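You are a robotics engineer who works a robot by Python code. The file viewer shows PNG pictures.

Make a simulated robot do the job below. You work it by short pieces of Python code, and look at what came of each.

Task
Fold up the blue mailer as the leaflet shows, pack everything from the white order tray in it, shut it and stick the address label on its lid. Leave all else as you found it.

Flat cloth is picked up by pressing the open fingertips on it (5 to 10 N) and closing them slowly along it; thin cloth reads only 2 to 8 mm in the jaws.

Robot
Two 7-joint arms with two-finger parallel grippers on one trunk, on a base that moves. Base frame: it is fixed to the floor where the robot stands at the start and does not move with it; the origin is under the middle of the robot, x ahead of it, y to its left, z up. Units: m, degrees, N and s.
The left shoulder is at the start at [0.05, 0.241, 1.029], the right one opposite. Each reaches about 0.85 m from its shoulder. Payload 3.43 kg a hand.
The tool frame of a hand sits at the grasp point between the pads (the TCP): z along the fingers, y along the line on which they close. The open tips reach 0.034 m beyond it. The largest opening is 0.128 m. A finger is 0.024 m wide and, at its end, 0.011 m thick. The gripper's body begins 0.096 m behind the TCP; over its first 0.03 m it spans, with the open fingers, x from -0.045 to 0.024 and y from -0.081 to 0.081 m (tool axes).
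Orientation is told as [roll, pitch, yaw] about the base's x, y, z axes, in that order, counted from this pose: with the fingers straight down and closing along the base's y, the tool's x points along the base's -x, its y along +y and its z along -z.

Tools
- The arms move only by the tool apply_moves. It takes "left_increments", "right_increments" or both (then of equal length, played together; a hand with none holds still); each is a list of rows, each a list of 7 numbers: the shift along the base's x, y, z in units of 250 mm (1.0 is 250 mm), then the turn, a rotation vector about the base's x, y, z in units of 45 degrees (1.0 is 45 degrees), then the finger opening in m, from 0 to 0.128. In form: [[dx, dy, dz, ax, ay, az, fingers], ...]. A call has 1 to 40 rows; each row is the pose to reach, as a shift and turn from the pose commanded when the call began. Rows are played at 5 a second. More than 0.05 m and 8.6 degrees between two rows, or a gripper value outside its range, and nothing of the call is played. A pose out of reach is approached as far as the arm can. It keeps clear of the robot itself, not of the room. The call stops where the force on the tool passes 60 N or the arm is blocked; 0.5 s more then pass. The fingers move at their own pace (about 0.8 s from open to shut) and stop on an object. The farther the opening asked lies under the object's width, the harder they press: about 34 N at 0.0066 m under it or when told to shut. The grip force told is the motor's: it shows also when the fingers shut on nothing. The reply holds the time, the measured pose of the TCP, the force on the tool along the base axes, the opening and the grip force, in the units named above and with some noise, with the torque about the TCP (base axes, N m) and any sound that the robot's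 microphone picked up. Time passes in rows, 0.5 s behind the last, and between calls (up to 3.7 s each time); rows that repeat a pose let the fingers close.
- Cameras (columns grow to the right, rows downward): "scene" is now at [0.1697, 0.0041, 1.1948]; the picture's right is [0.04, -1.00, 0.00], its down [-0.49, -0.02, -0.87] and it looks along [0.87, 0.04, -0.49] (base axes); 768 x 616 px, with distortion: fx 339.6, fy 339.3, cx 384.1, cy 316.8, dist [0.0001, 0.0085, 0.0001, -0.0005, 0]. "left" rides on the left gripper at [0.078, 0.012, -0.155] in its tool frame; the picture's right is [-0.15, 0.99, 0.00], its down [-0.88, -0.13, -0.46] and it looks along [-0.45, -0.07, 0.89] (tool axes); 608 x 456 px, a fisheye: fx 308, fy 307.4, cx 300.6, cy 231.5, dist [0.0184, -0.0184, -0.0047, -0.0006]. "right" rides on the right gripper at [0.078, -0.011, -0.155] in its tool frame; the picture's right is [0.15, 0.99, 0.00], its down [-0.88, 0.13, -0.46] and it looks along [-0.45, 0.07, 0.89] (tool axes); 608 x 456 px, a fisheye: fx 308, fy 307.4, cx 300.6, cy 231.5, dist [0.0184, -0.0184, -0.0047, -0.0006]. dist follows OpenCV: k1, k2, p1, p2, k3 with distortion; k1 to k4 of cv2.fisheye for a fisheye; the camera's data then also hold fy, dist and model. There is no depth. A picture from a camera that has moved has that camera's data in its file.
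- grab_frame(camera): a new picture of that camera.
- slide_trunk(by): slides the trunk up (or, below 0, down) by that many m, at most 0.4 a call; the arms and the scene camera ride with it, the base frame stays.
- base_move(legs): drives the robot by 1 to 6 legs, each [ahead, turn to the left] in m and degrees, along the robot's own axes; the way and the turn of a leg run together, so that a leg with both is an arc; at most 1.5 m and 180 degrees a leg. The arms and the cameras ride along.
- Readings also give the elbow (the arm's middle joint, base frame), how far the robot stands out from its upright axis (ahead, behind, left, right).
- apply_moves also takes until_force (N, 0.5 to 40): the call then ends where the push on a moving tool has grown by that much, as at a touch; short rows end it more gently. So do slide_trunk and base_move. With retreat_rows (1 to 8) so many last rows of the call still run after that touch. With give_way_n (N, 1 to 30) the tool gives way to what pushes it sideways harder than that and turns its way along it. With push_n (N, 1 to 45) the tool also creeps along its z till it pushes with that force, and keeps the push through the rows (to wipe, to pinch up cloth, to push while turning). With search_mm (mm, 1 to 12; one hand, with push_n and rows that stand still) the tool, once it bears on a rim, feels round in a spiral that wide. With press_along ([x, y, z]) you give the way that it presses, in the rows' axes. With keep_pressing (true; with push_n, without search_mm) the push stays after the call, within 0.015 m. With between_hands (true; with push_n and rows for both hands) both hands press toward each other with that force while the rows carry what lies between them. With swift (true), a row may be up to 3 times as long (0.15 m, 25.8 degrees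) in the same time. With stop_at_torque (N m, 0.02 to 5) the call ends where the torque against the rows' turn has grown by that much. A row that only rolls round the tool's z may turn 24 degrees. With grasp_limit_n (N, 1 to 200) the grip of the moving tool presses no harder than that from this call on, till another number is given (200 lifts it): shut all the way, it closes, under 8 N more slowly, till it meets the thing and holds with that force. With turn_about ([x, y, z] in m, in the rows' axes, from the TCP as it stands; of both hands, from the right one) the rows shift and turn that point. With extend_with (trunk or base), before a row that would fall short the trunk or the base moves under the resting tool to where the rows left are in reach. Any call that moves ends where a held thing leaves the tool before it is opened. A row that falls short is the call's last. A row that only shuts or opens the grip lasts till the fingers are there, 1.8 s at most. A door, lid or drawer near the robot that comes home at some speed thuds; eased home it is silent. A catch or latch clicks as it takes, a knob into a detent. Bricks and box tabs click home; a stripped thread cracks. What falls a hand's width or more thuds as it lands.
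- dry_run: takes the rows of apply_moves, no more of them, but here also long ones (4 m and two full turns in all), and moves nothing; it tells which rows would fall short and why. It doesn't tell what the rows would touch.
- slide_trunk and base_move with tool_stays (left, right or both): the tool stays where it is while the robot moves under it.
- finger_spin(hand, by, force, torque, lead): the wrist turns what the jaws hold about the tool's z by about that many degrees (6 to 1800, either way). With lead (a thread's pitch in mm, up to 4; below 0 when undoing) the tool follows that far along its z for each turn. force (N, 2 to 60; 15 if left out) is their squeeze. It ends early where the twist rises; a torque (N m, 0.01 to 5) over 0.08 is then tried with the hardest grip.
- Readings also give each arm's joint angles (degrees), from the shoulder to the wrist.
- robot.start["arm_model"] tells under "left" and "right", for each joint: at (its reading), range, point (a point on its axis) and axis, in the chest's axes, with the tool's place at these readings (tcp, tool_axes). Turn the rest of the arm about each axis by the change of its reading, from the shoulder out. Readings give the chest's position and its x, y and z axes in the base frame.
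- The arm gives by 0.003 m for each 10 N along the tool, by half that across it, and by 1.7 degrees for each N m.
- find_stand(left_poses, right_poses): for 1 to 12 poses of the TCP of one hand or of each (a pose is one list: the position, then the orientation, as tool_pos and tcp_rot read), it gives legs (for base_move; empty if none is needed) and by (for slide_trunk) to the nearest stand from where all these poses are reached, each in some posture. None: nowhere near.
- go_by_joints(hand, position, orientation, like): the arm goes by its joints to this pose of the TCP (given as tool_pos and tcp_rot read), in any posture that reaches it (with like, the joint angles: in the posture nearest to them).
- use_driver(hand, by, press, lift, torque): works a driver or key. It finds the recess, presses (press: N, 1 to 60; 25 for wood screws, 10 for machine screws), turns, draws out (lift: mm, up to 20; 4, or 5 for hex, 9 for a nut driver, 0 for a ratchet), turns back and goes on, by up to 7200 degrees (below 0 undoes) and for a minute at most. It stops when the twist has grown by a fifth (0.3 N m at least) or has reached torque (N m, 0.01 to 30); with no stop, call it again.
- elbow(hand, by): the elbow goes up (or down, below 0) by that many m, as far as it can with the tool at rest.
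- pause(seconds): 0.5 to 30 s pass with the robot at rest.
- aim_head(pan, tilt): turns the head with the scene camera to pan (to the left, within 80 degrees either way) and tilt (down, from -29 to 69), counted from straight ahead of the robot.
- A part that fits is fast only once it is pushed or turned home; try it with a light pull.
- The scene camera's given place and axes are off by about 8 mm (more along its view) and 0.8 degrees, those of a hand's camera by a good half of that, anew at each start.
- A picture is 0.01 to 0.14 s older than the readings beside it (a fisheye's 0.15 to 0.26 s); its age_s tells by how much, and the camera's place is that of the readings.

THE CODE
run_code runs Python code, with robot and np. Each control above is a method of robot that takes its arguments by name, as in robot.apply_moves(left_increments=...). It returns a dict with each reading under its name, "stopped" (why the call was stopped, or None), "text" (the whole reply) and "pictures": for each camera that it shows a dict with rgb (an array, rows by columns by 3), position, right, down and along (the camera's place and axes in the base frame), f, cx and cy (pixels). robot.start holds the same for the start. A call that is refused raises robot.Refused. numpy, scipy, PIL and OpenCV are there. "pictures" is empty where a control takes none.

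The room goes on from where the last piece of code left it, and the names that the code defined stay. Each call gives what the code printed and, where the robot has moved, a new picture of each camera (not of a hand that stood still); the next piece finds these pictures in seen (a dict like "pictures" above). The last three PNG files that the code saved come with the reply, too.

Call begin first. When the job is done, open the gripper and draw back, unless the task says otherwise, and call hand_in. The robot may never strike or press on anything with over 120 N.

Request:
begin()

```text
The code runs in /workdir/runs/start0.
clock: 0.0
left_tool_pos: [0.4353, 0.0713, 1.0265]
left_tcp_rot: [0.0, 0.0, 0.2]
left_force: [0.4, -0.1, 0.7]
left_wrist_torque: [0.02, -0.02, -0.01]
left_width: 0.128
left_finger_force: 0.0
left_joint angles: [113.4, 19.6, -78.7, 83.6, -68.9, 110.5, -109.8]
left_elbow: [0.3257, 0.3319, 1.1512]
right_tool_pos: [0.3097, -0.2064, 1.036]
right_tcp_rot: [0.1, 0.1, 0.0]
right_force: [0.2, 0.8, -0.2]
right_wrist_torque: [-0.02, 0.02, -0.02]
right_width: 0.128
right_finger_force: 0.0
right_joint angles: [-12.2, 138.3, 47.3, 116.2, -36.6, 88.6, -128.2]
right_elbow: [0.1107, -0.4359, 1.2588]
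trunk travel left (down, up): [-0.2, 0.201]
robot x, y, heading: [-0.0007, 0.0004, -0.4]
stands out: [0.48, 0.28, 0.393, 0.508]
chest position: [-0.001, 0.0003, 1.0294]
chest axes: [[1.0, 0.0, 0.0], [0.0, 1.0, 0.0], [0.0, 0.0, 1.0]]
head pan, tilt: [2.4, 29.4]
at 0 s; pictures: scene, right, left
```

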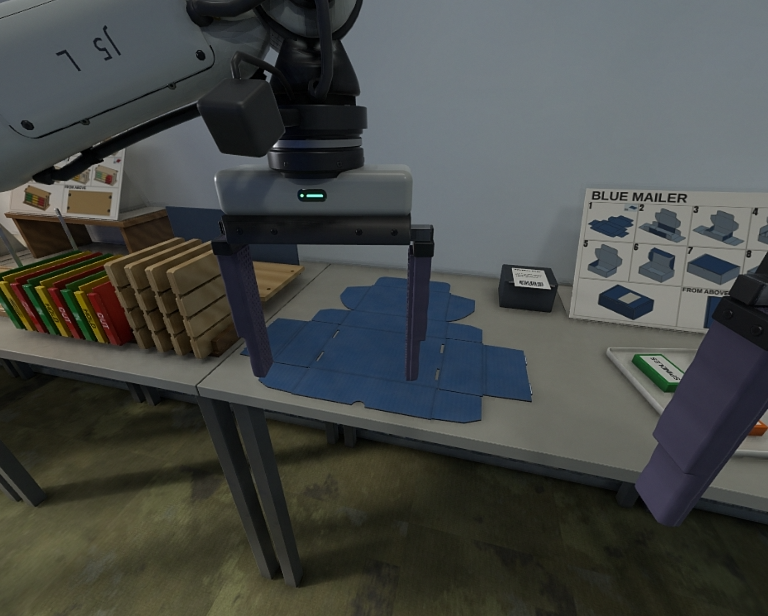

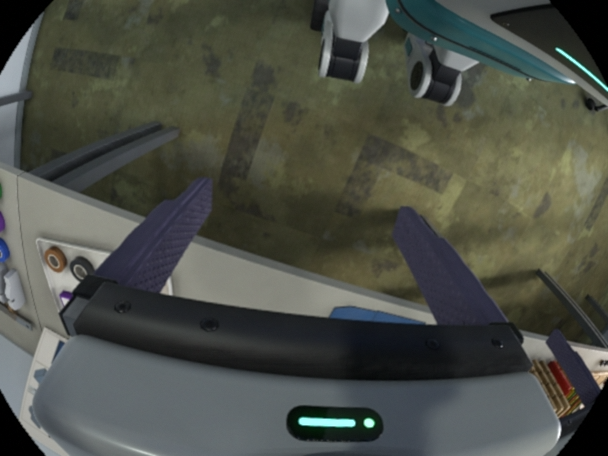

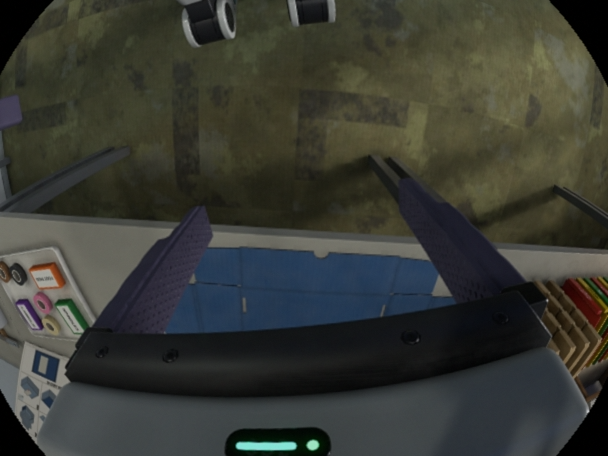

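```python
import numpy as np, cv2, json
from PIL import Image
s=robot.start
for k,v in s.items():
    if k not in('pictures','text'): print(k, v)
for k,v in s['pictures'].items():
    print(k,{a:(b if a!='rgb' else b.shape) for a,b in v.items()})
print([m for m in dir(robot) if not m.startswith('_')])
```

```text
stopped None
clock 0.0
left_tool_pos [0.4353, 0.0713, 1.0265]
left_tcp_rot [0.0, 0.0, 0.2]
left_force [0.4, -0.1, 0.7]
left_wrist_torque [0.02, -0.02, -0.01]
left_width 0.128
left_finger_force 0.0
left_joint angles [113.4, 19.6, -78.7, 83.6, -68.9, 110.5, -109.8]
left_elbow [0.3257, 0.3319, 1.1512]
right_tool_pos [0.3097, -0.2064, 1.036]
right_tcp_rot [0.1, 0.1, 0.0]
right_force [0.2, 0.8, -0.2]
right_wrist_torque [-0.02, 0.02, -0.02]
right_width 0.128
right_finger_force 0.0
right_joint angles [-12.2, 138.3, 47.3, 116.2, -36.6, 88.6, -128.2]
right_elbow [0.1107, -0.4359, 1.2588]
trunk travel left (down, up) [-0.2, 0.201]
robot x, y, heading [-0.0007, 0.0004, -0.4]
stands out [0.48, 0.28, 0.393, 0.508]
chest position [-0.001, 0.0003, 1.0294]
chest axes [[1.0, 0.0, 0.0], [0.0, 1.0, 0.0], [0.0, 0.0, 1.0]]
head pan, tilt [2.4, 29.4]
arm_model {'left': {'at': [113.44, 19.61, -78.74, 83.6, -68.88, 110.46, -109.84], 'range': [[-66.0, 170.0], [-23.0, 147.0], [-147.0, 147.0], [2.0, 144.0], [-164.0, 164.0], [-115.0, 115.0], [-172.0, 172.0]], 'point': [[0.05, 0.1768, 0.0], [0.05, 0.2412, 0.0], [0.1304, 0.2724, 0.0348], [0.3224, 0.3267, 0.1224], [0.3697, 0.2509, 0.1627], [0.4349, 0.0713, 0.2341], [0.4349, 0.0712, 0.1791]], 'axis': [[0.0, -1.0, 0.0], [-0.3978, 0.0, 0.9175], [-0.8642, -0.3357, -0.3747], [0.4503, -0.184, -0.8737], [-0.3193, 0.8807, -0.35], [0.9401, 0.3409, 0.0002], [-0.0004, 0.0004, 1.0]], 'slides': [False, False, False, False, False, False, False], 'tcp': [0.435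, 0.0712, -0.0019], 'tool_axes': [[-1.0, -0.0016, -0.0004], [-0.0016, 1.0, -0.0004], [0.0004, -0.0004, -1.0]]}, 'right': {'at': [-12.21, 138.32, 47.28, 116.23, -36.58, 88.61, -128.16], 'range': [[-66.0, 170.0], [-23.0, 147.0], [-147.0, 147.0], [2.0, 144.0], [-164.0, 164.0], [-115.0, 115.0], [-172.0, 172.0]], 'point': [[0.05, -0.1767, 0.0], [0.05, -0.2411, 0.0], [0.0647, -0.303, 0.0679], [0.1143, -0.4363, 0.233], [0.1832, -0.3679, 0.2468], [0.3092, -0.2076, 0.2421], [0.3092, -0.2075, 0.1871]], 'axis': [[0.0, -1.0, 0.0], [-0.9774, 0.0, 0.2115], [0.1579, -0.665, 0.73], [-0.6227, 0.5067, 0.5963], [0.6177, 0.7861, -0.023], [-0.7863, 0.6178, 0.0006], [0.0003, 0.0014, -1.0]], 'slides': [False, False, False, False, False, False, False], 'tcp': [0.3093, -0.2072, 0.0061], 'tool_axes': [[-1.0, -0.0001, -0.0003], [-0.0001, 1.0, 0.0014], [0.0003, 0.0014, -1.0]]}}
scene {'position': array([0.1697, 0.0041, 1.1948]), 'right': array([ 0.0414, -0.9991,  0.    ]), 'down': array([-0.491 , -0.0204, -0.8709]), 'along': array([ 0.8702,  0.0361, -0.4914]), 'f': 339.6, 'cx': 384.1, 'cy': 316.8, 'fy': 339.3, 'dist': array([ 0.0001,  0.0085,  0.0001, -0.0005,  0.    ]), 'model': 'radial', 'age_s': 0.035, 'rgb': (616, 768, 3)}
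right {'position': array([ 0.2326, -0.2184,  1.19  ]), 'right': array([-1.460e-01,  9.893e-01,  3.000e-04]), 'down': array([0.8806, 0.1298, 0.4558]), 'along': array([ 0.4509,  0.0668, -0.8901]), 'f': 308.0, 'cx': 300.6, 'cy': 231.5, 'fy': 307.4, 'dist': array([ 0.0184, -0.0184, -0.0047, -0.0006]), 'model': 'fisheye', 'age_s': 0.214, 'rgb': (456, 608, 3)}
left {'position': array([0.3564, 0.083 , 1.1829]), 'right': array([ 0.1459,  0.9893, -0.0011]), 'down': array([ 0.8804, -0.1293,  0.4564]), 'along': array([ 0.4513, -0.0676, -0.8898]), 'f': 308.0, 'cx': 300.6, 'cy': 231.5, 'fy': 307.4, 'dist': array([ 0.0184, -0.0184, -0.0047, -0.0006]), 'model': 'fisheye', 'age_s': 0.171, 'rgb': (456, 608, 3)}
['Refused', 'start']
at 0 s; pictures: none, as the robot has not moved
```

```python
import numpy as np, cv2, json, time
from PIL import Image, ImageDraw
from scipy.spatial.transform import Rotation as Rot, Slerp
np.set_printoptions(precision=4, suppress=True, linewidth=160)
R0=np.diag([-1.,1,-1])
def rpy2R(rpy): return Rot.from_euler('xyz',rpy,degrees=True).as_matrix()@R0
def R2rpy(R): return Rot.from_matrix(R@R0.T).as_euler('xyz',degrees=True)
ST={'last':robot.start}
W={'left':0.128,'right':0.128}
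def upd(r):
    if 'left_tool_pos' in r: ST['last']=r
    return r
def pos(h): return np.array(ST['last'][h+'_tool_pos'])
def ori(h): return rpy2R(ST['last'][h+'_tcp_rot'])
def brief(r=None,hands=('left','right')):
    r=r or ST['last']
    print('t',r.get('clock'),'stopped:',r.get('stopped'))
    for h in hands:
        print(' ',h,r[h+'_tool_pos'],r[h+'_tcp_rot'],'F',r[h+'_force'],'T',r[h+'_wrist_torque'],'w',r[h+'_width'],'gf',r[h+'_finger_force'],'q',r[h+'_joint angles'])
    for k in r:
        if 'sound' in k or 'heard' in k: print(' ',k,r[k])
def mkrows(p0,Ra,wps,w0,step=0.04,astep=7.5):
    rows=[];p=p0.copy();R=Ra.copy();w=w0
    for (p1,R1,w1) in wps:
        p1=p if p1 is None else np.array(p1,float); R1=R if R1 is None else R1; w1=w if w1 is None else w1
        rv=Rot.from_matrix(R1@R.T).as_rotvec()
        n=int(max(1,np.ceil(np.linalg.norm(p1-p)/step),np.ceil(np.degrees(np.linalg.norm(rv))/astep)))
        for i in range(1,n+1):
            t=i/n
            pp=p+(p1-p)*t; RR=Rot.from_rotvec(rv*t).as_matrix()@R
            rows.append(list((pp-p0)/0.25)+list(np.degrees(Rot.from_matrix(RR@Ra.T).as_rotvec())/45)+[w1])
        p,R,w=p1,R1,w1
    return rows
def go(h,p=None,R=None,w=None,step=0.04,astep=7.5,**kw):
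    rows=mkrows(pos(h),ori(h),[(p,R,w)],W[h],step,astep)
    if w is not None: W[h]=w
    return upd(robot.apply_moves(**{h+'_increments':rows},**kw))
r=go('left',[0.35,0.33,1.10])
print(r['text'])
r=go('right',[0.28,-0.40,1.10])
brief()
r=upd(robot.aim_head(pan=-15,tilt=32))
```

```text
clock: 2.1
left_tool_pos: [0.3492, 0.3291, 1.1041]
left_tcp_rot: [-0.2, 0.0, 0.2]
left_force: [0.4, 0.2, 0.1]
left_wrist_torque: [0.01, 0.03, -0.01]
left_width: 0.128
left_finger_force: 0.1
left_joint angles: [156.3, 55.9, -117.6, 95.9, -51.5, 115.3, -140.0]
left_elbow: [0.1309, 0.4875, 1.1982]
right_tool_pos: [0.3099, -0.2066, 1.0357]
right_tcp_rot: [0.1, 0.1, 0.0]
right_force: [-0.9, -1.6, -0.1]
right_wrist_torque: [-0.01, -0.01, 0.0]
right_width: 0.128
right_finger_force: 0.1
right_joint angles: [-12.2, 138.3, 47.2, 116.3, -36.6, 88.5, -128.1]
right_elbow: [0.1107, -0.4359, 1.2588]
left joints allow a turn about the tool's z of: [30.0, -320.0]
trunk travel left (down, up): [-0.2, 0.201]
robot x, y, heading: [-0.0007, 0.0004, -0.4]
stands out: [0.397, 0.28, 0.558, 0.508]
chest position: [-0.0008, 0.0002, 1.0299]
chest axes: [[1.0, -0.0001, -0.0003], [0.0001, 1.0, 0.0001], [0.0003, -0.0001, 1.0]]
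head pan, tilt: [2.4, 29.4]
t 3.8 stopped: None
  left [0.349, 0.3292, 1.1042] [0.0, -0.1, 0.1] F [-0.4, -0.7, 0.0] T [0.02, 0.02, 0.02] w 0.128 gf 0.0 q [156.2, 55.6, -117.5, 95.6, -51.5, 115.5, -140.0]
  right [0.2788, -0.4003, 1.099] [0.4, -0.1, -0.1] F [0.3, 0.2, -0.1] T [0.02, -0.02, 0.0] w 0.128 gf 0.1 q [11.7, 120.4, 25.6, 102.0, -48.0, 115.4, -154.0]
at 5 s; pictures: scene, right, left
```

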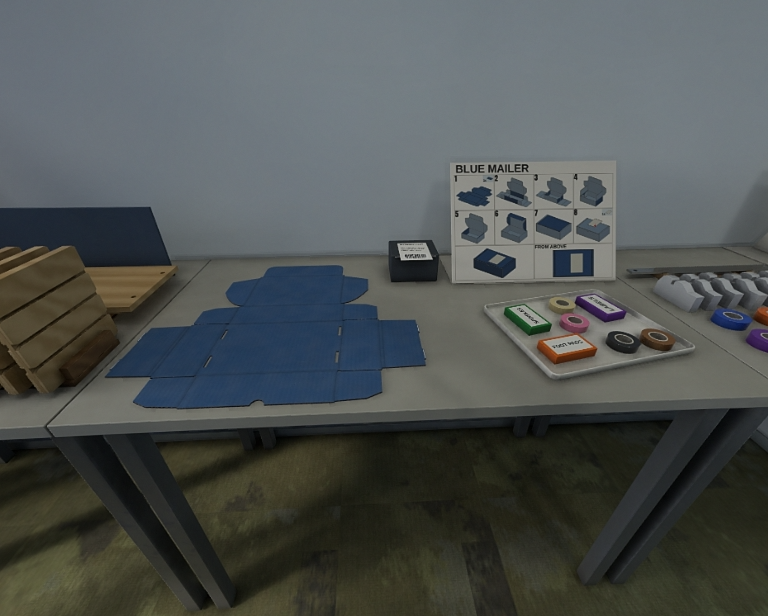

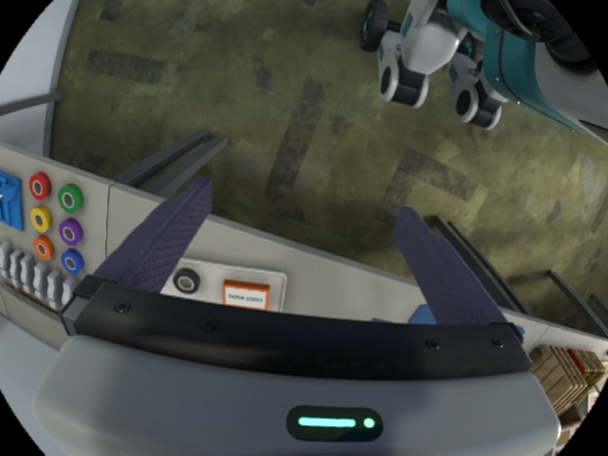

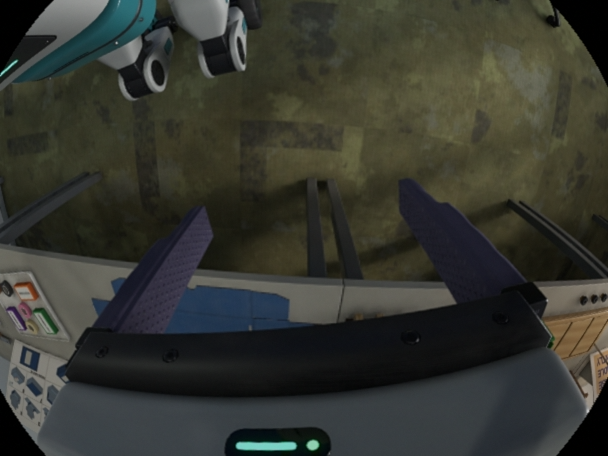

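```python
def crop(pic,box,s=4,name='c.png'):
    im=Image.fromarray(pic['rgb'] if isinstance(pic,dict) else pic).crop(box)
    im=im.resize((int(im.width*s),int(im.height*s)),Image.LANCZOS); im.save(name); return im
sc=seen['scene']; S0=sc
crop(sc,(440,150,630,295),6,'a.png')
crop(sc,(95,255,445,420),3.5,'b.png')
crop(sc,(375,225,705,390),3.5,'c.png')
print({a:b for a,b in sc.items() if a!='rgb'})
```

```text
{'position': array([ 0.1652, -0.0254,  1.1895]), 'right': array([-0.2573, -0.9663,  0.    ]), 'down': array([-0.5117,  0.1363, -0.8483]), 'along': array([ 0.8197, -0.2183, -0.5295]), 'f': 339.6, 'cx': 384.1, 'cy': 316.8, 'fy': 339.3, 'dist': array([ 0.0001,  0.0085,  0.0001, -0.0005,  0.    ]), 'model': 'radial', 'age_s': 0.026}
at 5 s; pictures: a.png, b.png, c.png
```

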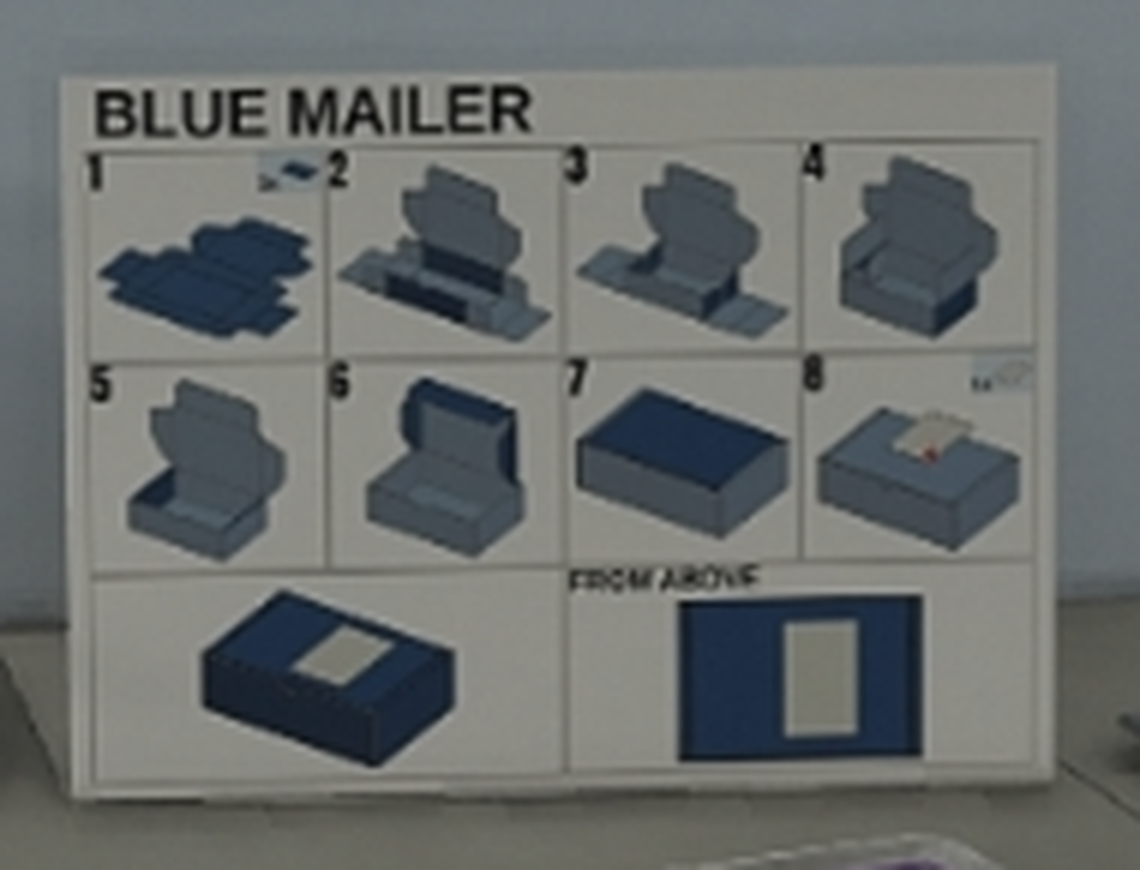

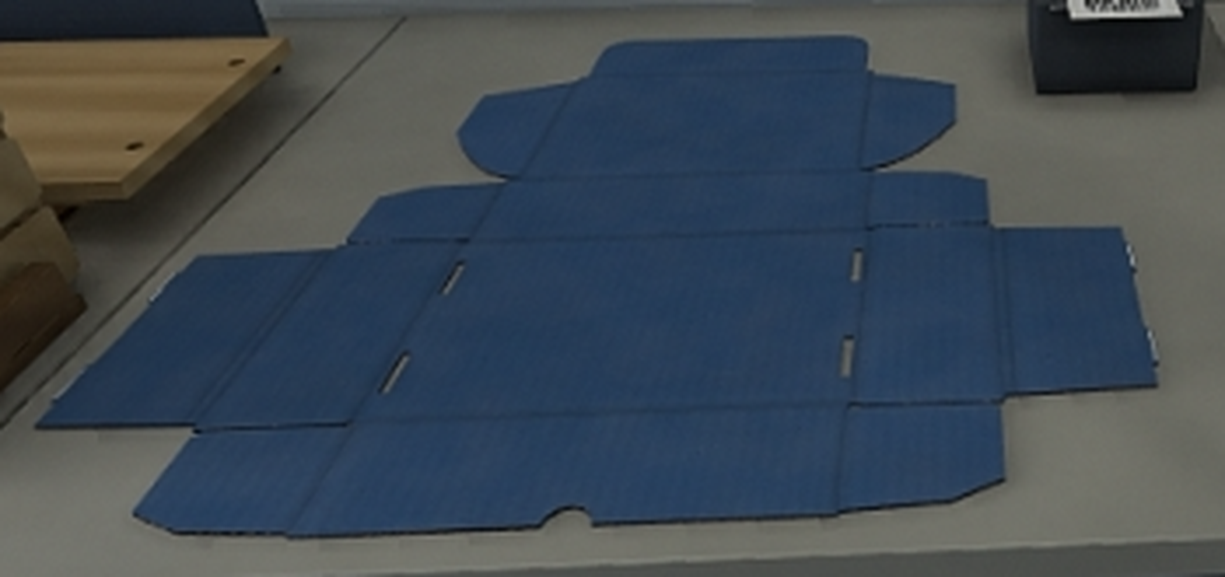

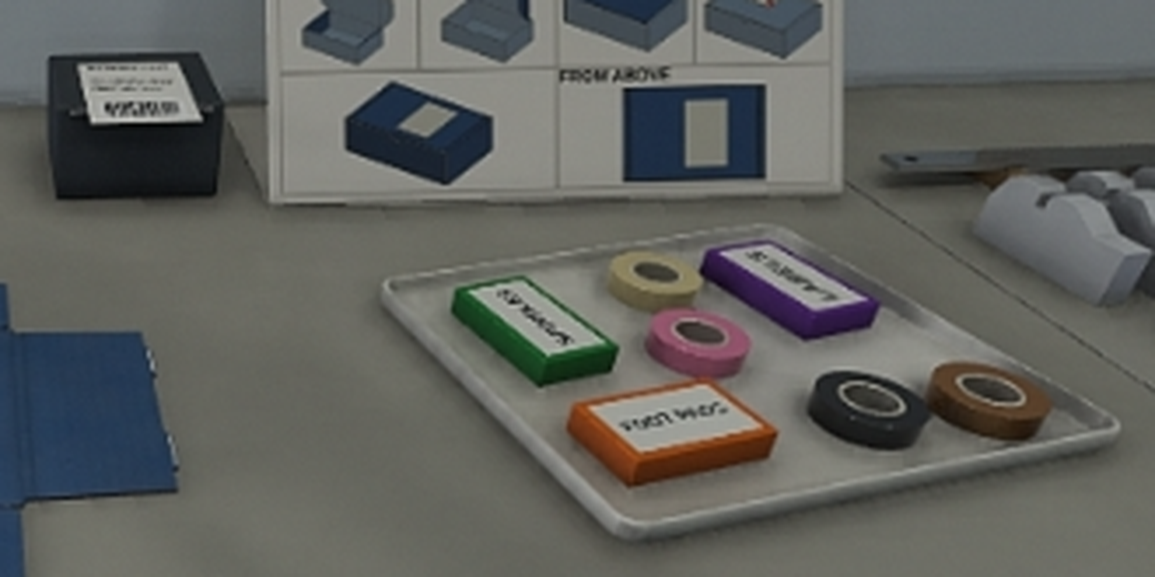

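```python
def Kof(c): return np.array([[c['f'],0,c['cx']],[0,c.get('fy',c['f']),c['cy']],[0,0,1.]])
def Rc(c): return np.array([c['right'],c['down'],c['along']]).T
def ray(c,uv):
    p=np.array(uv,float).reshape(-1,1,2)
    if c['model']=='fisheye': n=cv2.fisheye.undistortPoints(p,Kof(c),np.array(c['dist'][:4],float))
    else: n=cv2.undistortPoints(p,Kof(c),np.array(c['dist'],float))
    n=n.reshape(-1,2); d=np.c_[n,np.ones(len(n))]@Rc(c).T
    d/=np.linalg.norm(d,axis=1)[:,None]
    return d if np.ndim(uv)>1 else d[0]
def proj(c,P):
    Q=(np.array(P,float).reshape(-1,3)-c['position'])@Rc(c)
    if c['model']=='fisheye':
        r=np.hypot(Q[:,0],Q[:,1]); th=np.arctan2(r,Q[:,2]); k=c['dist']
        td=th*(1+k[0]*th**2+k[1]*th**4+k[2]*th**6+k[3]*th**8); s=td/np.maximum(r,1e-9)
        uv=np.c_[c['f']*Q[:,0]*s+c['cx'],c['fy']*Q[:,1]*s+c['cy']]
        uv[th>1.45]=-1e4
    else:
        x=Q[:,0]/Q[:,2];y=Q[:,1]/Q[:,2];r2=x*x+y*y;k=c['dist']
        f=1+k[0]*r2+k[1]*r2**2+k[4]*r2**3
        uv=np.c_[c['f']*(x*f+2*k[2]*x*y+k[3]*(r2+2*x*x))+c['cx'],c['fy']*(y*f+k[2]*(r2+2*y*y)+2*k[3]*x*y)+c['cy']]
        uv[Q[:,2]<=0]=-1e4
    return uv if np.ndim(P)>1 else uv[0]
def onz(c,uv,z):
    d=ray(c,uv); 
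    t=(z-c['position'][2])/d[...,2]
    return c['position']+d*np.array(t)[...,None]
def tri(obs):
    A=np.zeros((3,3));b=np.zeros(3)
    for c,uv in obs:
        d=ray(c,uv);M=np.eye(3)-np.outer(d,d);A+=M;b+=M@c['position']
    P=np.linalg.solve(A,b)
    return P,[np.round(proj(c,P)-uv,1) for c,uv in obs]
L0=robot.start['pictures']['left']; Sc0=robot.start['pictures']['scene']
print(tri([(L0,(321,257)),(S0,(257,400)),(Sc0,(358,401))]))
print(tri([(seen['left'],(344,280)),(S0,(47,427)),(Sc0,(197,386))]))
print(tri([(seen['right'],(246,297)),(S0,(567,346))]))
```

```text
(array([0.6183, 0.0739, 0.7672]), [array([-1.8,  0.9]), array([ 1.1, -0.3]), array([-2.7,  0.6])])
(array([0.6353, 0.3715, 0.7754]), [array([-0.3,  0.8]), array([ 2.7, -1. ]), array([-2.4,  1.1])])
(array([ 0.5491, -0.457 ,  0.8352]), [array([-0. , -3.6]), array([-1.7, -3.4])])
at 5 s; pictures: none, as the robot has not moved
```

```python
def ortho(c,x0,x1,y0,y1,z,ppm=1000,name=None,grid=0.05,T=None):
    # image up = +x, image left = +y ; T maps local->base (R,t)
    xs=np.arange(x1,x0,-1/ppm); ys=np.arange(y1,y0,-1/ppm)
    X,Y=np.meshgrid(xs,ys,indexing='ij'); P=np.c_[X.ravel(),Y.ravel(),np.full(X.size,z)]
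    if T is not None: P=P@T[0].T+T[1]
    uv=proj(c,P).astype(np.float32)
    im=cv2.remap(c['rgb'],uv[:,0].reshape(X.shape),uv[:,1].reshape(X.shape),cv2.INTER_CUBIC)
    im=np.ascontiguousarray(im)
    if grid:
        ov=im.copy()
        for x in np.arange(np.ceil(x0/grid)*grid,x1,grid):
            v=int(round((x1-x)*ppm)); cv2.line(ov,(0,v),(im.shape[1],v),(255,255,0),1); cv2.putText(im,'%.3f'%x,(2,v-2),0,0.4,(255,255,0),1);cv2.putText(ov,'%.3f'%x,(2,v-2),0,0.4,(255,255,0),1)
        for y in np.arange(np.ceil(y0/grid)*grid,y1,grid):
            u=int(round((y1-y)*ppm)); cv2.line(ov,(u,0),(u,im.shape[0]),(255,255,0),1); cv2.putText(im,'%.3f'%y,(u+2,12),0,0.4,(255,255,0),1); cv2.putText(ov,'%.3f'%y,(u+2,12),0,0.4,(255,255,0),1)
        im=cv2.addWeighted(im,0.75,ov,0.25,0)
    if name: Image.fromarray(im).save(name)
    return im
ortho(S0,0.3,1.3,-0.9,0.55,0.77,900,'a.png',0.1);
```

```text
at 5 s; pictures: a.png
```

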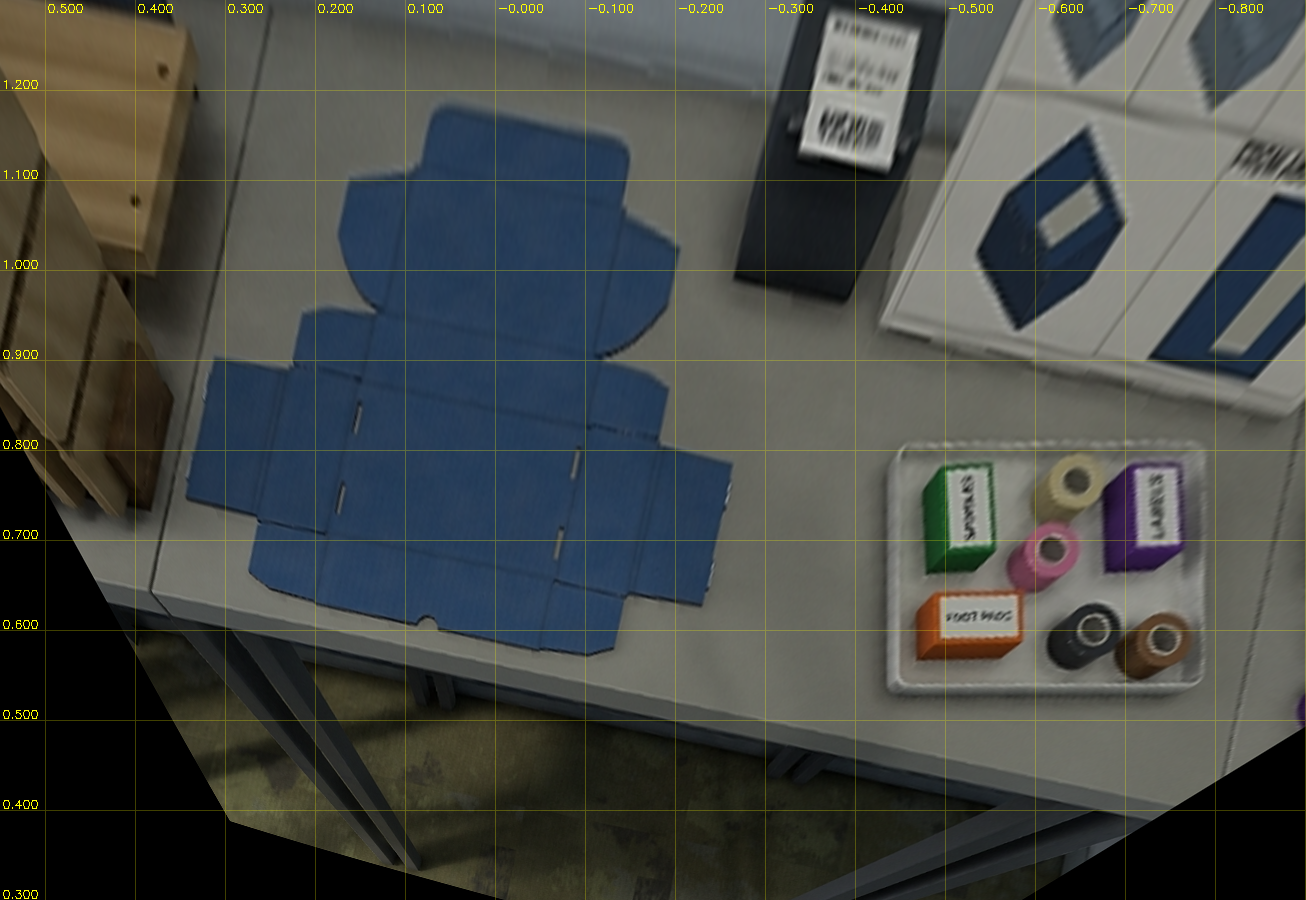

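```python
r=upd(robot.base_move(legs=[[0,18.9],[0.255,0],[0,-30.3]]))
print(r['text'])
r=upd(robot.aim_head(pan=0,tilt=40))
```

```text
clock: 9.4
left_tool_pos: [0.649, 0.3409, 1.1013]
left_tcp_rot: [0.0, 0.0, -10.7]
left_force: [-0.5, 0.0, -0.9]
left_wrist_torque: [-0.03, 0.02, 0.0]
left_width: 0.128
left_finger_force: 0.0
left_joint angles: [156.1, 55.7, -117.3, 95.7, -51.5, 115.6, -139.9]
left_elbow: [0.4682, 0.5367, 1.1984]
right_tool_pos: [0.4464, -0.3627, 1.0983]
right_tcp_rot: [0.1, -0.1, -10.9]
right_force: [-0.4, 0.1, -0.6]
right_wrist_torque: [-0.02, 0.03, 0.03]
right_width: 0.128
right_finger_force: 0.1
right_joint angles: [11.6, 120.6, 25.7, 102.1, -48.1, 115.4, -154.0]
right_elbow: [0.1862, -0.4195, 1.1935]
trunk travel left (down, up): [-0.199, 0.202]
robot x, y, heading: [0.2477, 0.0807, -11.0]
stands out: [0.397, 0.28, 0.558, 0.575]
chest position: [0.2454, 0.0835, 1.0268]
chest axes: [[0.9823, -0.1875, 0.0], [0.1875, 0.9823, -0.0002], [0.0, 0.0002, 1.0]]
head pan, tilt: [-14.9, 32.0]
at 11 s; pictures: scene, right, left
```

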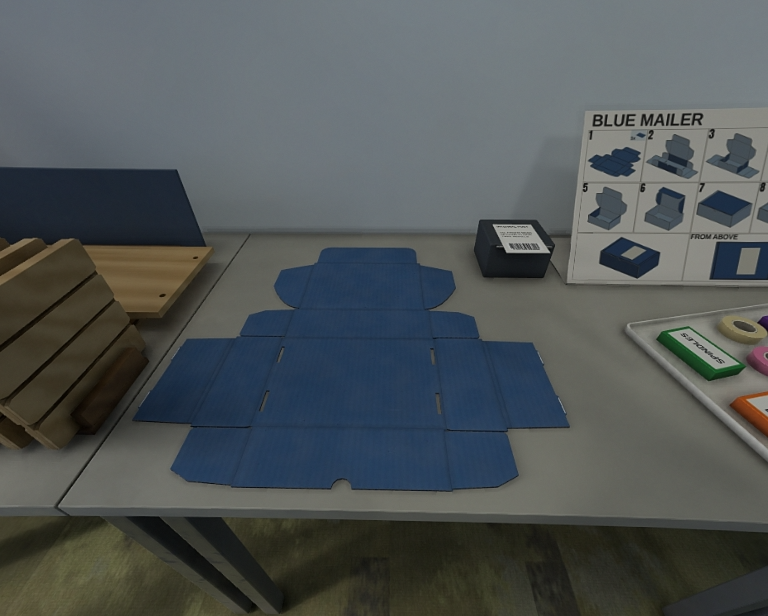

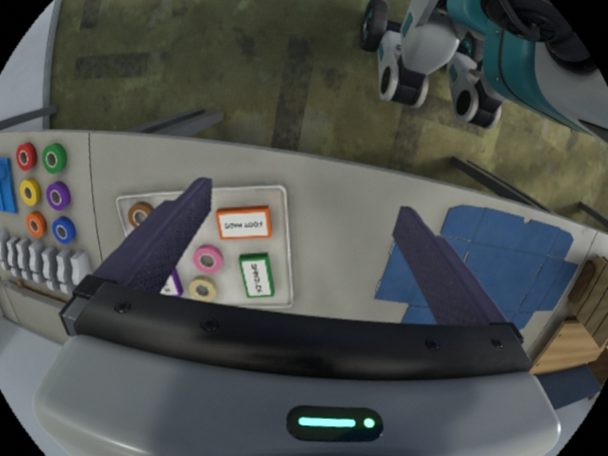

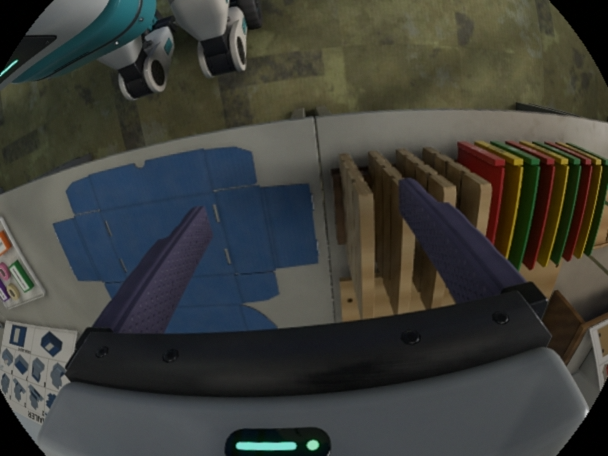

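```python
S1=seen['scene']
TH=-12.0
RT=Rot.from_euler('z',TH,degrees=True).as_matrix()
TT=(RT,np.zeros(3))
ortho(S1,0.5,1.25,-0.45,0.6,0.77,1200,'a.png',0.05,TT);
print(tri([(S1,(341,479)),(S0,(257,400)),(L0,(321,257)),(seen['left'],(139,167))]))
print(tri([(S1,(568,427)),(S0,(425.5,365)),(seen['left'],(53,223))]))
print(tri([(S1,(133,420)),(S0,(105.5,377)),(seen['left'],(309,183))]))
print(tri([(S1,(58,505)),(S0,(47,427)),(seen['left'],(316,117))]))
```

```text
(array([0.5936, 0.0709, 0.7925]), [array([-4.2, -5.5]), array([-0.8, -1. ]), array([-4.8, -3.8]), array([ 0.5, -1.1])])
(array([ 0.6064, -0.2235,  0.7843]), [array([-4.8, -2.4]), array([1.3, 1.6]), array([-1.5,  0.1])])
(array([0.7233, 0.3283, 0.7845]), [array([ 1. , -2.7]), array([-0. ,  0.7]), array([ 0.1, -1.4])])
(array([0.6278, 0.3712, 0.7788]), [array([ 1.7, -3.1]), array([-1.1,  1.3]), array([-0.3, -0.6])])
at 11 s; pictures: a.png
```

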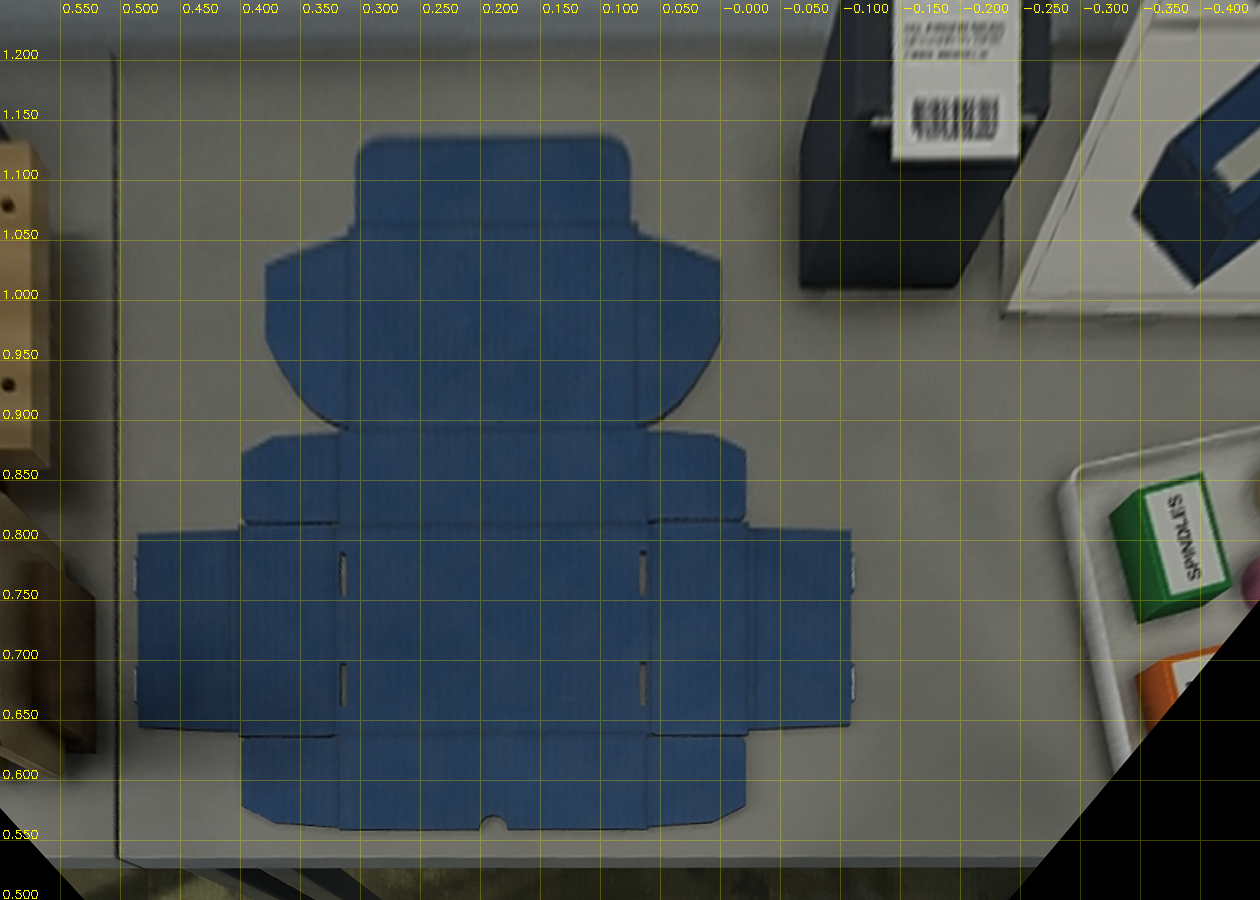

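```python
def P(h): return RT.T@pos(h)
def O(h): return RT.T@ori(h)
def F(h): return RT.T@np.array(ST['last'][h+'_force'])
def Tq(h): return RT.T@np.array(ST['last'][h+'_wrist_torque'])
def nrm(v): v=np.array(v,float); return v/np.linalg.norm(v)
def Rzy(z,y):
    z=nrm(z); y=np.array(y,float); y=nrm(y-z*(y@z)); return np.c_[np.cross(y,z),y,z]
def Rzx(z,x):
    z=nrm(z); x=np.array(x,float); x=nrm(x-z*(x@z)); return np.c_[x,np.cross(z,x),z]
def rot(ax,deg): return Rot.from_rotvec(nrm(ax)*np.radians(deg)).as_matrix()
EX,EY,EZ=np.eye(3)
CMD={}
def sync(h=None):
    for k in ([h] if h else ['left','right']): CMD[k]=(P(k),O(k))
sync()
def st(hands=('left','right')):
    r=ST['last']; print('t',r.get('clock'),'stopped:',r.get('stopped'))
    for h in hands:
        e=np.degrees(Rot.from_matrix(O(h)@CMD[h][1].T).as_rotvec())
        print(' ',h[0],'P',P(h),'err',np.round((P(h)-CMD[h][0])*1000,1),np.round(e,1),'F',np.round(F(h),1),'w',r[h+'_width'],'gf',r[h+'_finger_force'],'q',np.round(r[h+'_joint angles']).astype(int))
KNOWN=('clock','left_','right_','trunk travel','robot x','stands out','chest','head pan','left joints allow','right joints allow')
def extra(r):
    for l in r['text'].split('\n'):
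        if l.strip() and not l.startswith(KNOWN): print('  >>',l)
def plan(wl,wr,step,astep):
    hs=[(h,w) for h,w in(('left',wl),('right',wr)) if w is not None]
    n=max(len(w) for h,w in hs); cur={h:(CMD[h][0].copy(),CMD[h][1].copy(),W[h]) for h,_ in hs}; out={h:[] for h,_ in hs}
    for i in range(n):
        tg={};m=1
        for h,w in hs:
            p,R,g=cur[h]; q=list(w[i]) if i<len(w) else [None]
            q=q+[None]*(3-len(q))
            p1=p if q[0] is None else np.array(q[0],float); R1=R if q[1] is None else q[1]; g1=g if q[2] is None else q[2]
            rv=Rot.from_matrix(R1@R.T).as_rotvec(); tg[h]=(p1,R1,g1,rv)
            m=int(max(m,np.ceil(np.linalg.norm(p1-p)/step-1e-6),np.ceil(np.degrees(np.linalg.norm(rv))/astep-1e-6)))
        for h,w in hs:
            p,R,g=cur[h];p1,R1,g1,rv=tg[h]
            for j in range(1,m+1): out[h].append((p+(p1-p)*j/m,Rot.from_rotvec(rv*j/m).as_matrix()@R,g1))
            cur[h]=(p1,R1,g1)
    return out
def torows(h,poses):
    p0,Ra=CMD[h]
    return [[float(x) for x in list(RT@(p-p0)/0.25)+list(RT@np.degrees(Rot.from_matrix(R@Ra.T).as_rotvec())/45)+[g]] for p,R,g in poses]
def mv(L=None,R=None,step=0.035,astep=7.0,quiet=False,**kw):
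    out=plan(L,R,step,astep); n=len(next(iter(out.values())))
    for a in range(0,n,40):
        args={h+'_increments':torows(h,out[h][a:a+40]) for h in out}
        r=upd(robot.apply_moves(**args,**kw))
        for h in out:
            p,Rm,g=out[h][a:a+40][-1]; W[h]=g
            if r['stopped'] or 'push_n' in kw or 'give_way_n' in kw: sync(h)
            else: CMD[h]=(p,Rm)
        if not quiet: extra(r)
        if r['stopped']: break
    if not quiet: st(list(out))
    return r
def dry(L=None,R=None):
    out=plan(L,R,0.1,20)
    r=robot.dry_run(**{h+'_increments':torows(h,out[h]) for h in out}); print(r['text']); return r
def pitchR(deg,yaw=0): return rot(EZ,yaw)@rot(EY,-deg)@R0   # fingers lean forward by deg
dry(R=[((0.70,-0.40,1.05),pitchR(60)),((0.87,-0.45,0.99),)])
```

```text
right hand would fall short: row 5, 6 (row 5: joint 7 at its end (1 is at the shoulder); short by 0.036 m and 1.0 degrees; another posture of the arm reaches the last pose; with extend_with the robot looks for a place from which the rows are in reach)
at 11 s; pictures: scene
```

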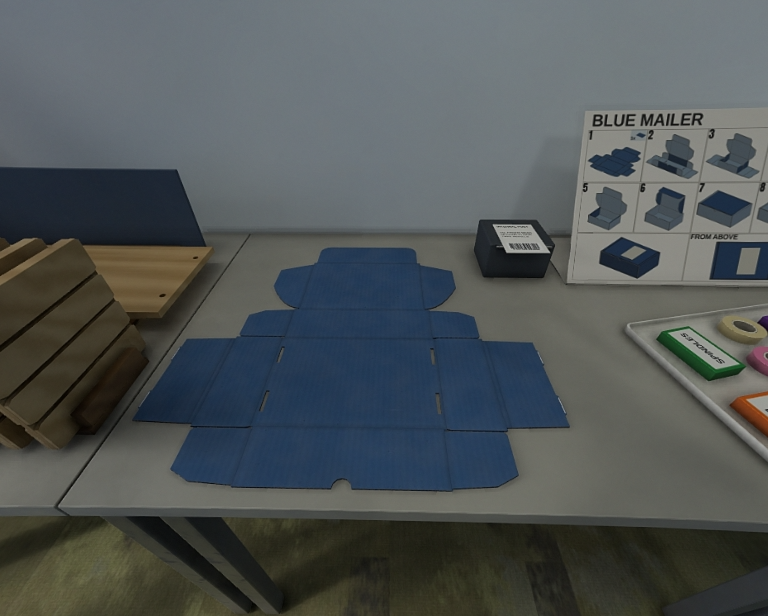

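```python
from scipy.optimize import least_squares
AM=robot.start['arm_model']
def chest():
    r=ST['last']; return RT.T@np.array(r['chest position']), RT.T@np.array(r['chest axes']).T
def _rv(a,t):
    K=np.array([[0,-a[2],a[1]],[a[2],0,-a[0]],[-a[1],a[0],0]]); return np.eye(3)+np.sin(t)*K+(1-np.cos(t))*K@K
for h in AM:
    AM[h]['_ax']=[nrm(a) for a in AM[h]['axis']]; AM[h]['_pt']=np.array(AM[h]['point'])
def fk(h,q,ch=None,full=False):
    m=AM[h]; cp,cR=ch or chest(); R=cR.copy(); t=cp.copy(); pts=[]
    for i in range(7):
        Ri=_rv(m['_ax'][i],np.radians(q[i]-m['at'][i])); p=m['_pt'][i]
        pts.append(R@p+t)
        t=t+R@(p-Ri@p); R=R@Ri
    out=(R@np.array(m['tcp'])+t, R@np.array(m['tool_axes']).T)
    return out+(np.array(pts),) if full else out
def Q(h): return np.array(ST['last'][h+'_joint angles'])
print(np.array(ST['last']['chest axes']))
for h in('left','right'):
    p,R=fk(h,Q(h)); print(h,p,P(h),np.degrees(Rot.from_matrix(R@O(h).T).as_rotvec()))
```

```text
[[ 0.9822 -0.188   0.    ]
 [ 0.188   0.9822  0.    ]
 [ 0.      0.      1.    ]]
left [0.5645 0.4678 1.101 ] [0.564  0.4679 1.1014] [-0.0945 -0.0345 -0.1068]
right [ 0.5102 -0.2619  1.0974] [ 0.5118 -0.2623  1.0981] [-0.0151 -0.0492  0.1307]
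at 11 s; pictures: none, as the robot has not moved
```

```python
def ik(h,p,R,q0=None,ch=None,wq=0.0005,marg=3):
    m=AM[h]; lo=np.array(m['range'])[:,0]+marg; hi=np.array(m['range'])[:,1]-marg
    q0=Q(h) if q0 is None else np.array(q0,float); q0=np.clip(q0,lo+0.1,hi-0.1); ch=ch or chest()
    def f(q):
        a,B=fk(h,q,ch); return np.r_[(a-p)*10,Rot.from_matrix(B@R.T).as_rotvec()*2,wq*(q-q0)*0.1]
    s=least_squares(f,q0,bounds=(lo,hi),max_nfev=80)
    e=f(s.x); return s.x,np.linalg.norm(e[:3])/10,np.degrees(np.linalg.norm(e[3:6])/2)
def iks(h,p,R,n=12,ch=None,seed=0):
    rg=np.random.default_rng(seed); rr=np.array(AM[h]['range']); out=[]
    for i in range(n):
        q0=Q(h) if i==0 else rg.uniform(rr[:,0]*0.8,rr[:,1]*0.8)
        q,e,a=ik(h,np.array(p,float),R,q0,ch)
        if e<0.002 and a<1: out.append(q)
    return out
Rl=Rzx([1,0,0.05],[0,0,1])
for q in iks('right',[0.86,-0.45,0.93],Rl): print(np.round(q),fk('right',q,full=True)[2][3])
print()
Rd=rot(EZ,180)@R0
for q in iks('right',[0.65,-0.2,1.0],Rd): print(np.round(q),fk('right',q,full=True)[2][3])
print(Q('right'))
```

```text
[  13.   69.   -8.   78.   -7.    7. -104.] [ 0.3288 -0.3948  0.92  ]
[  57.    9.   72.   78. -142.   75.  -78.] [ 0.5361 -0.1675  0.8652]
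[  33.   24.   43.   78. -116.   53.  -58.] [ 0.4438 -0.2404  0.8004]
[  22.   37.   27.   78. -100.   37.  -51.] [ 0.3875 -0.3002  0.8093]
[ 14.  52.  12.  78. -81.  21. -50.] [ 0.3481 -0.353   0.8499]
[ 12.  64.  -2.  78. -41.   9. -75.] [ 0.3311 -0.3861  0.8999]
[ 73.  83. -91.  78. -99. -21.  10.] [ 0.3404 -0.4113  1.0095]
[  58.   82.  -73.   78. -102.  -19.   11.] [ 0.3375 -0.4112  0.9998]
[ 12.  66.  -4.  78. 147.  -8.  98.] [ 0.3302 -0.3889  0.9059]
[  47.   82.  -60.   78. -106.  -17.   12.] [ 0.3354 -0.4108  0.9918]

[ 148.   55. -129.   96.  -59.   98.   34.] [ 0.3949 -0.3496  1.1823]
[123.  60. -94.  96. -71. 112.  40.] [ 0.4277 -0.364   1.1175]
[-34. 124.  54.  96. -60. 100.  35.] [ 0.3983 -0.3525  1.175 ]
[123.  60. -94.  96. -71. 112.  40.] [ 0.4277 -0.364   1.1175]
[-25. 130.  39.  96. -54.  93.  30.] [ 0.3832 -0.3358  1.2092]
[-14. 144.  17.  96. -39.  81.  19.] [ 0.363  -0.2834  1.2682]
[ 123.   60.  -94.   96.  109. -112. -140.] [ 0.4278 -0.364   1.1175]
[153. -20. 138.  96.  33.  77. -42.] [ 0.4213 -0.0111  1.2848]
[-14. 144.  17.  96. -39.  81.  19.] [ 0.363  -0.2834  1.2682]
[  11.6  120.6   25.7  102.1  -48.1  115.4 -154. ]
at 11 s; pictures: none, as the robot has not moved
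```

```python
wp=[((0.58,-0.28,1.05),rot(EZ,-90)@R0),((0.62,-0.3,1.03),rot(EZ,-179)@R0),((0.75,-0.4,1.0),Rzx([1,0,-0.6],[0,0,1])),((0.84,-0.45,0.96),Rzx([1,0,0.12],[0,0,1]))]
dry(R=wp)
mv(R=wp);
```

```text
right hand would fall short: row 10, 11, 12, 13, 14, 15 (row 10: joint 6, 7 at its end (1 is at the shoulder); short by 0.006 m and 165.0 degrees; another posture of the arm reaches the last pose; with extend_with the robot looks for a place from which the rows are in reach)
t 20.0 stopped: None
  r P [ 0.8389 -0.451   0.9626] err [-1.1 -1.   2.6] [-0.   0.   0.2] F [-0.   1.  -0.4] w 0.128 gf 0.1 q [  14   84  -24   83 -106  -18   11]
at 20 s; pictures: scene, right
```

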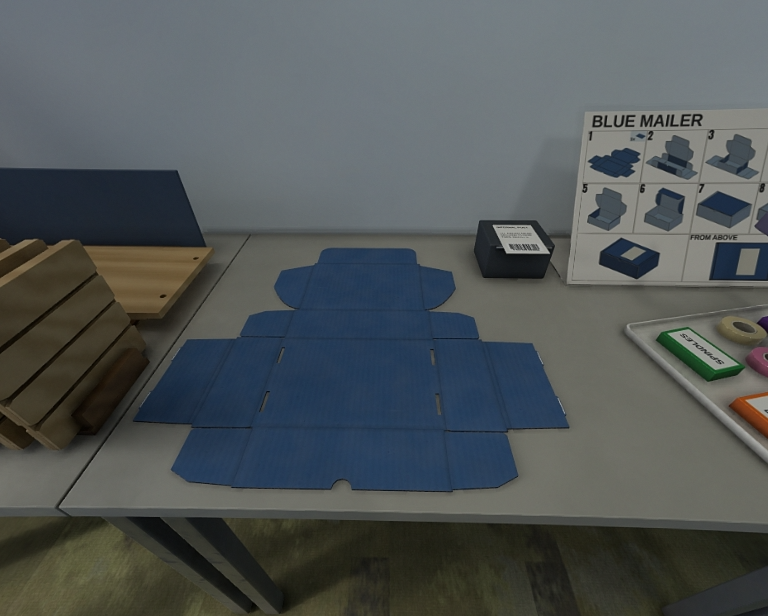

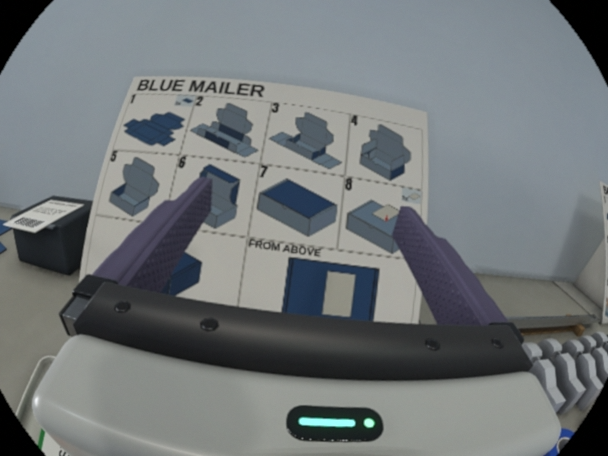

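```python
def grab(c): return robot.grab_frame(camera=c)['pictures'][c]
mv(R=[((0.92,-0.44,0.925),Rzx([1,0,0.05],[0,0,1]))]);
A=grab('right'); crop(A,(70,0,490,230),3,'a.png')
mv(R=[((0.91,-0.44,0.86),Rzx([1,0,-0.1],[0,0,1]))]);
B=grab('right'); crop(B,(50,0,500,300),2.8,'b.png')
```

```text
t 21.0 stopped: None
  r P [ 0.9187 -0.4403  0.9252] err [-1.3 -0.3  0.2] [-0.1 -0.3  0.2] F [ 0.6  0.  -0.6] w 0.128 gf 0.0 q [  49   68  -53   64 -136  -12   33]
t 22.0 stopped: None
  r P [ 0.9105 -0.4414  0.8604] err [ 0.5 -1.4  0.4] [-0.3 -0.2  0.1] F [0.1 0.4 0.6] w 0.128 gf 0.0 q [  51   69  -61   64 -137  -10   37]
at 22 s; pictures: scene, right, a.png, b.png
```

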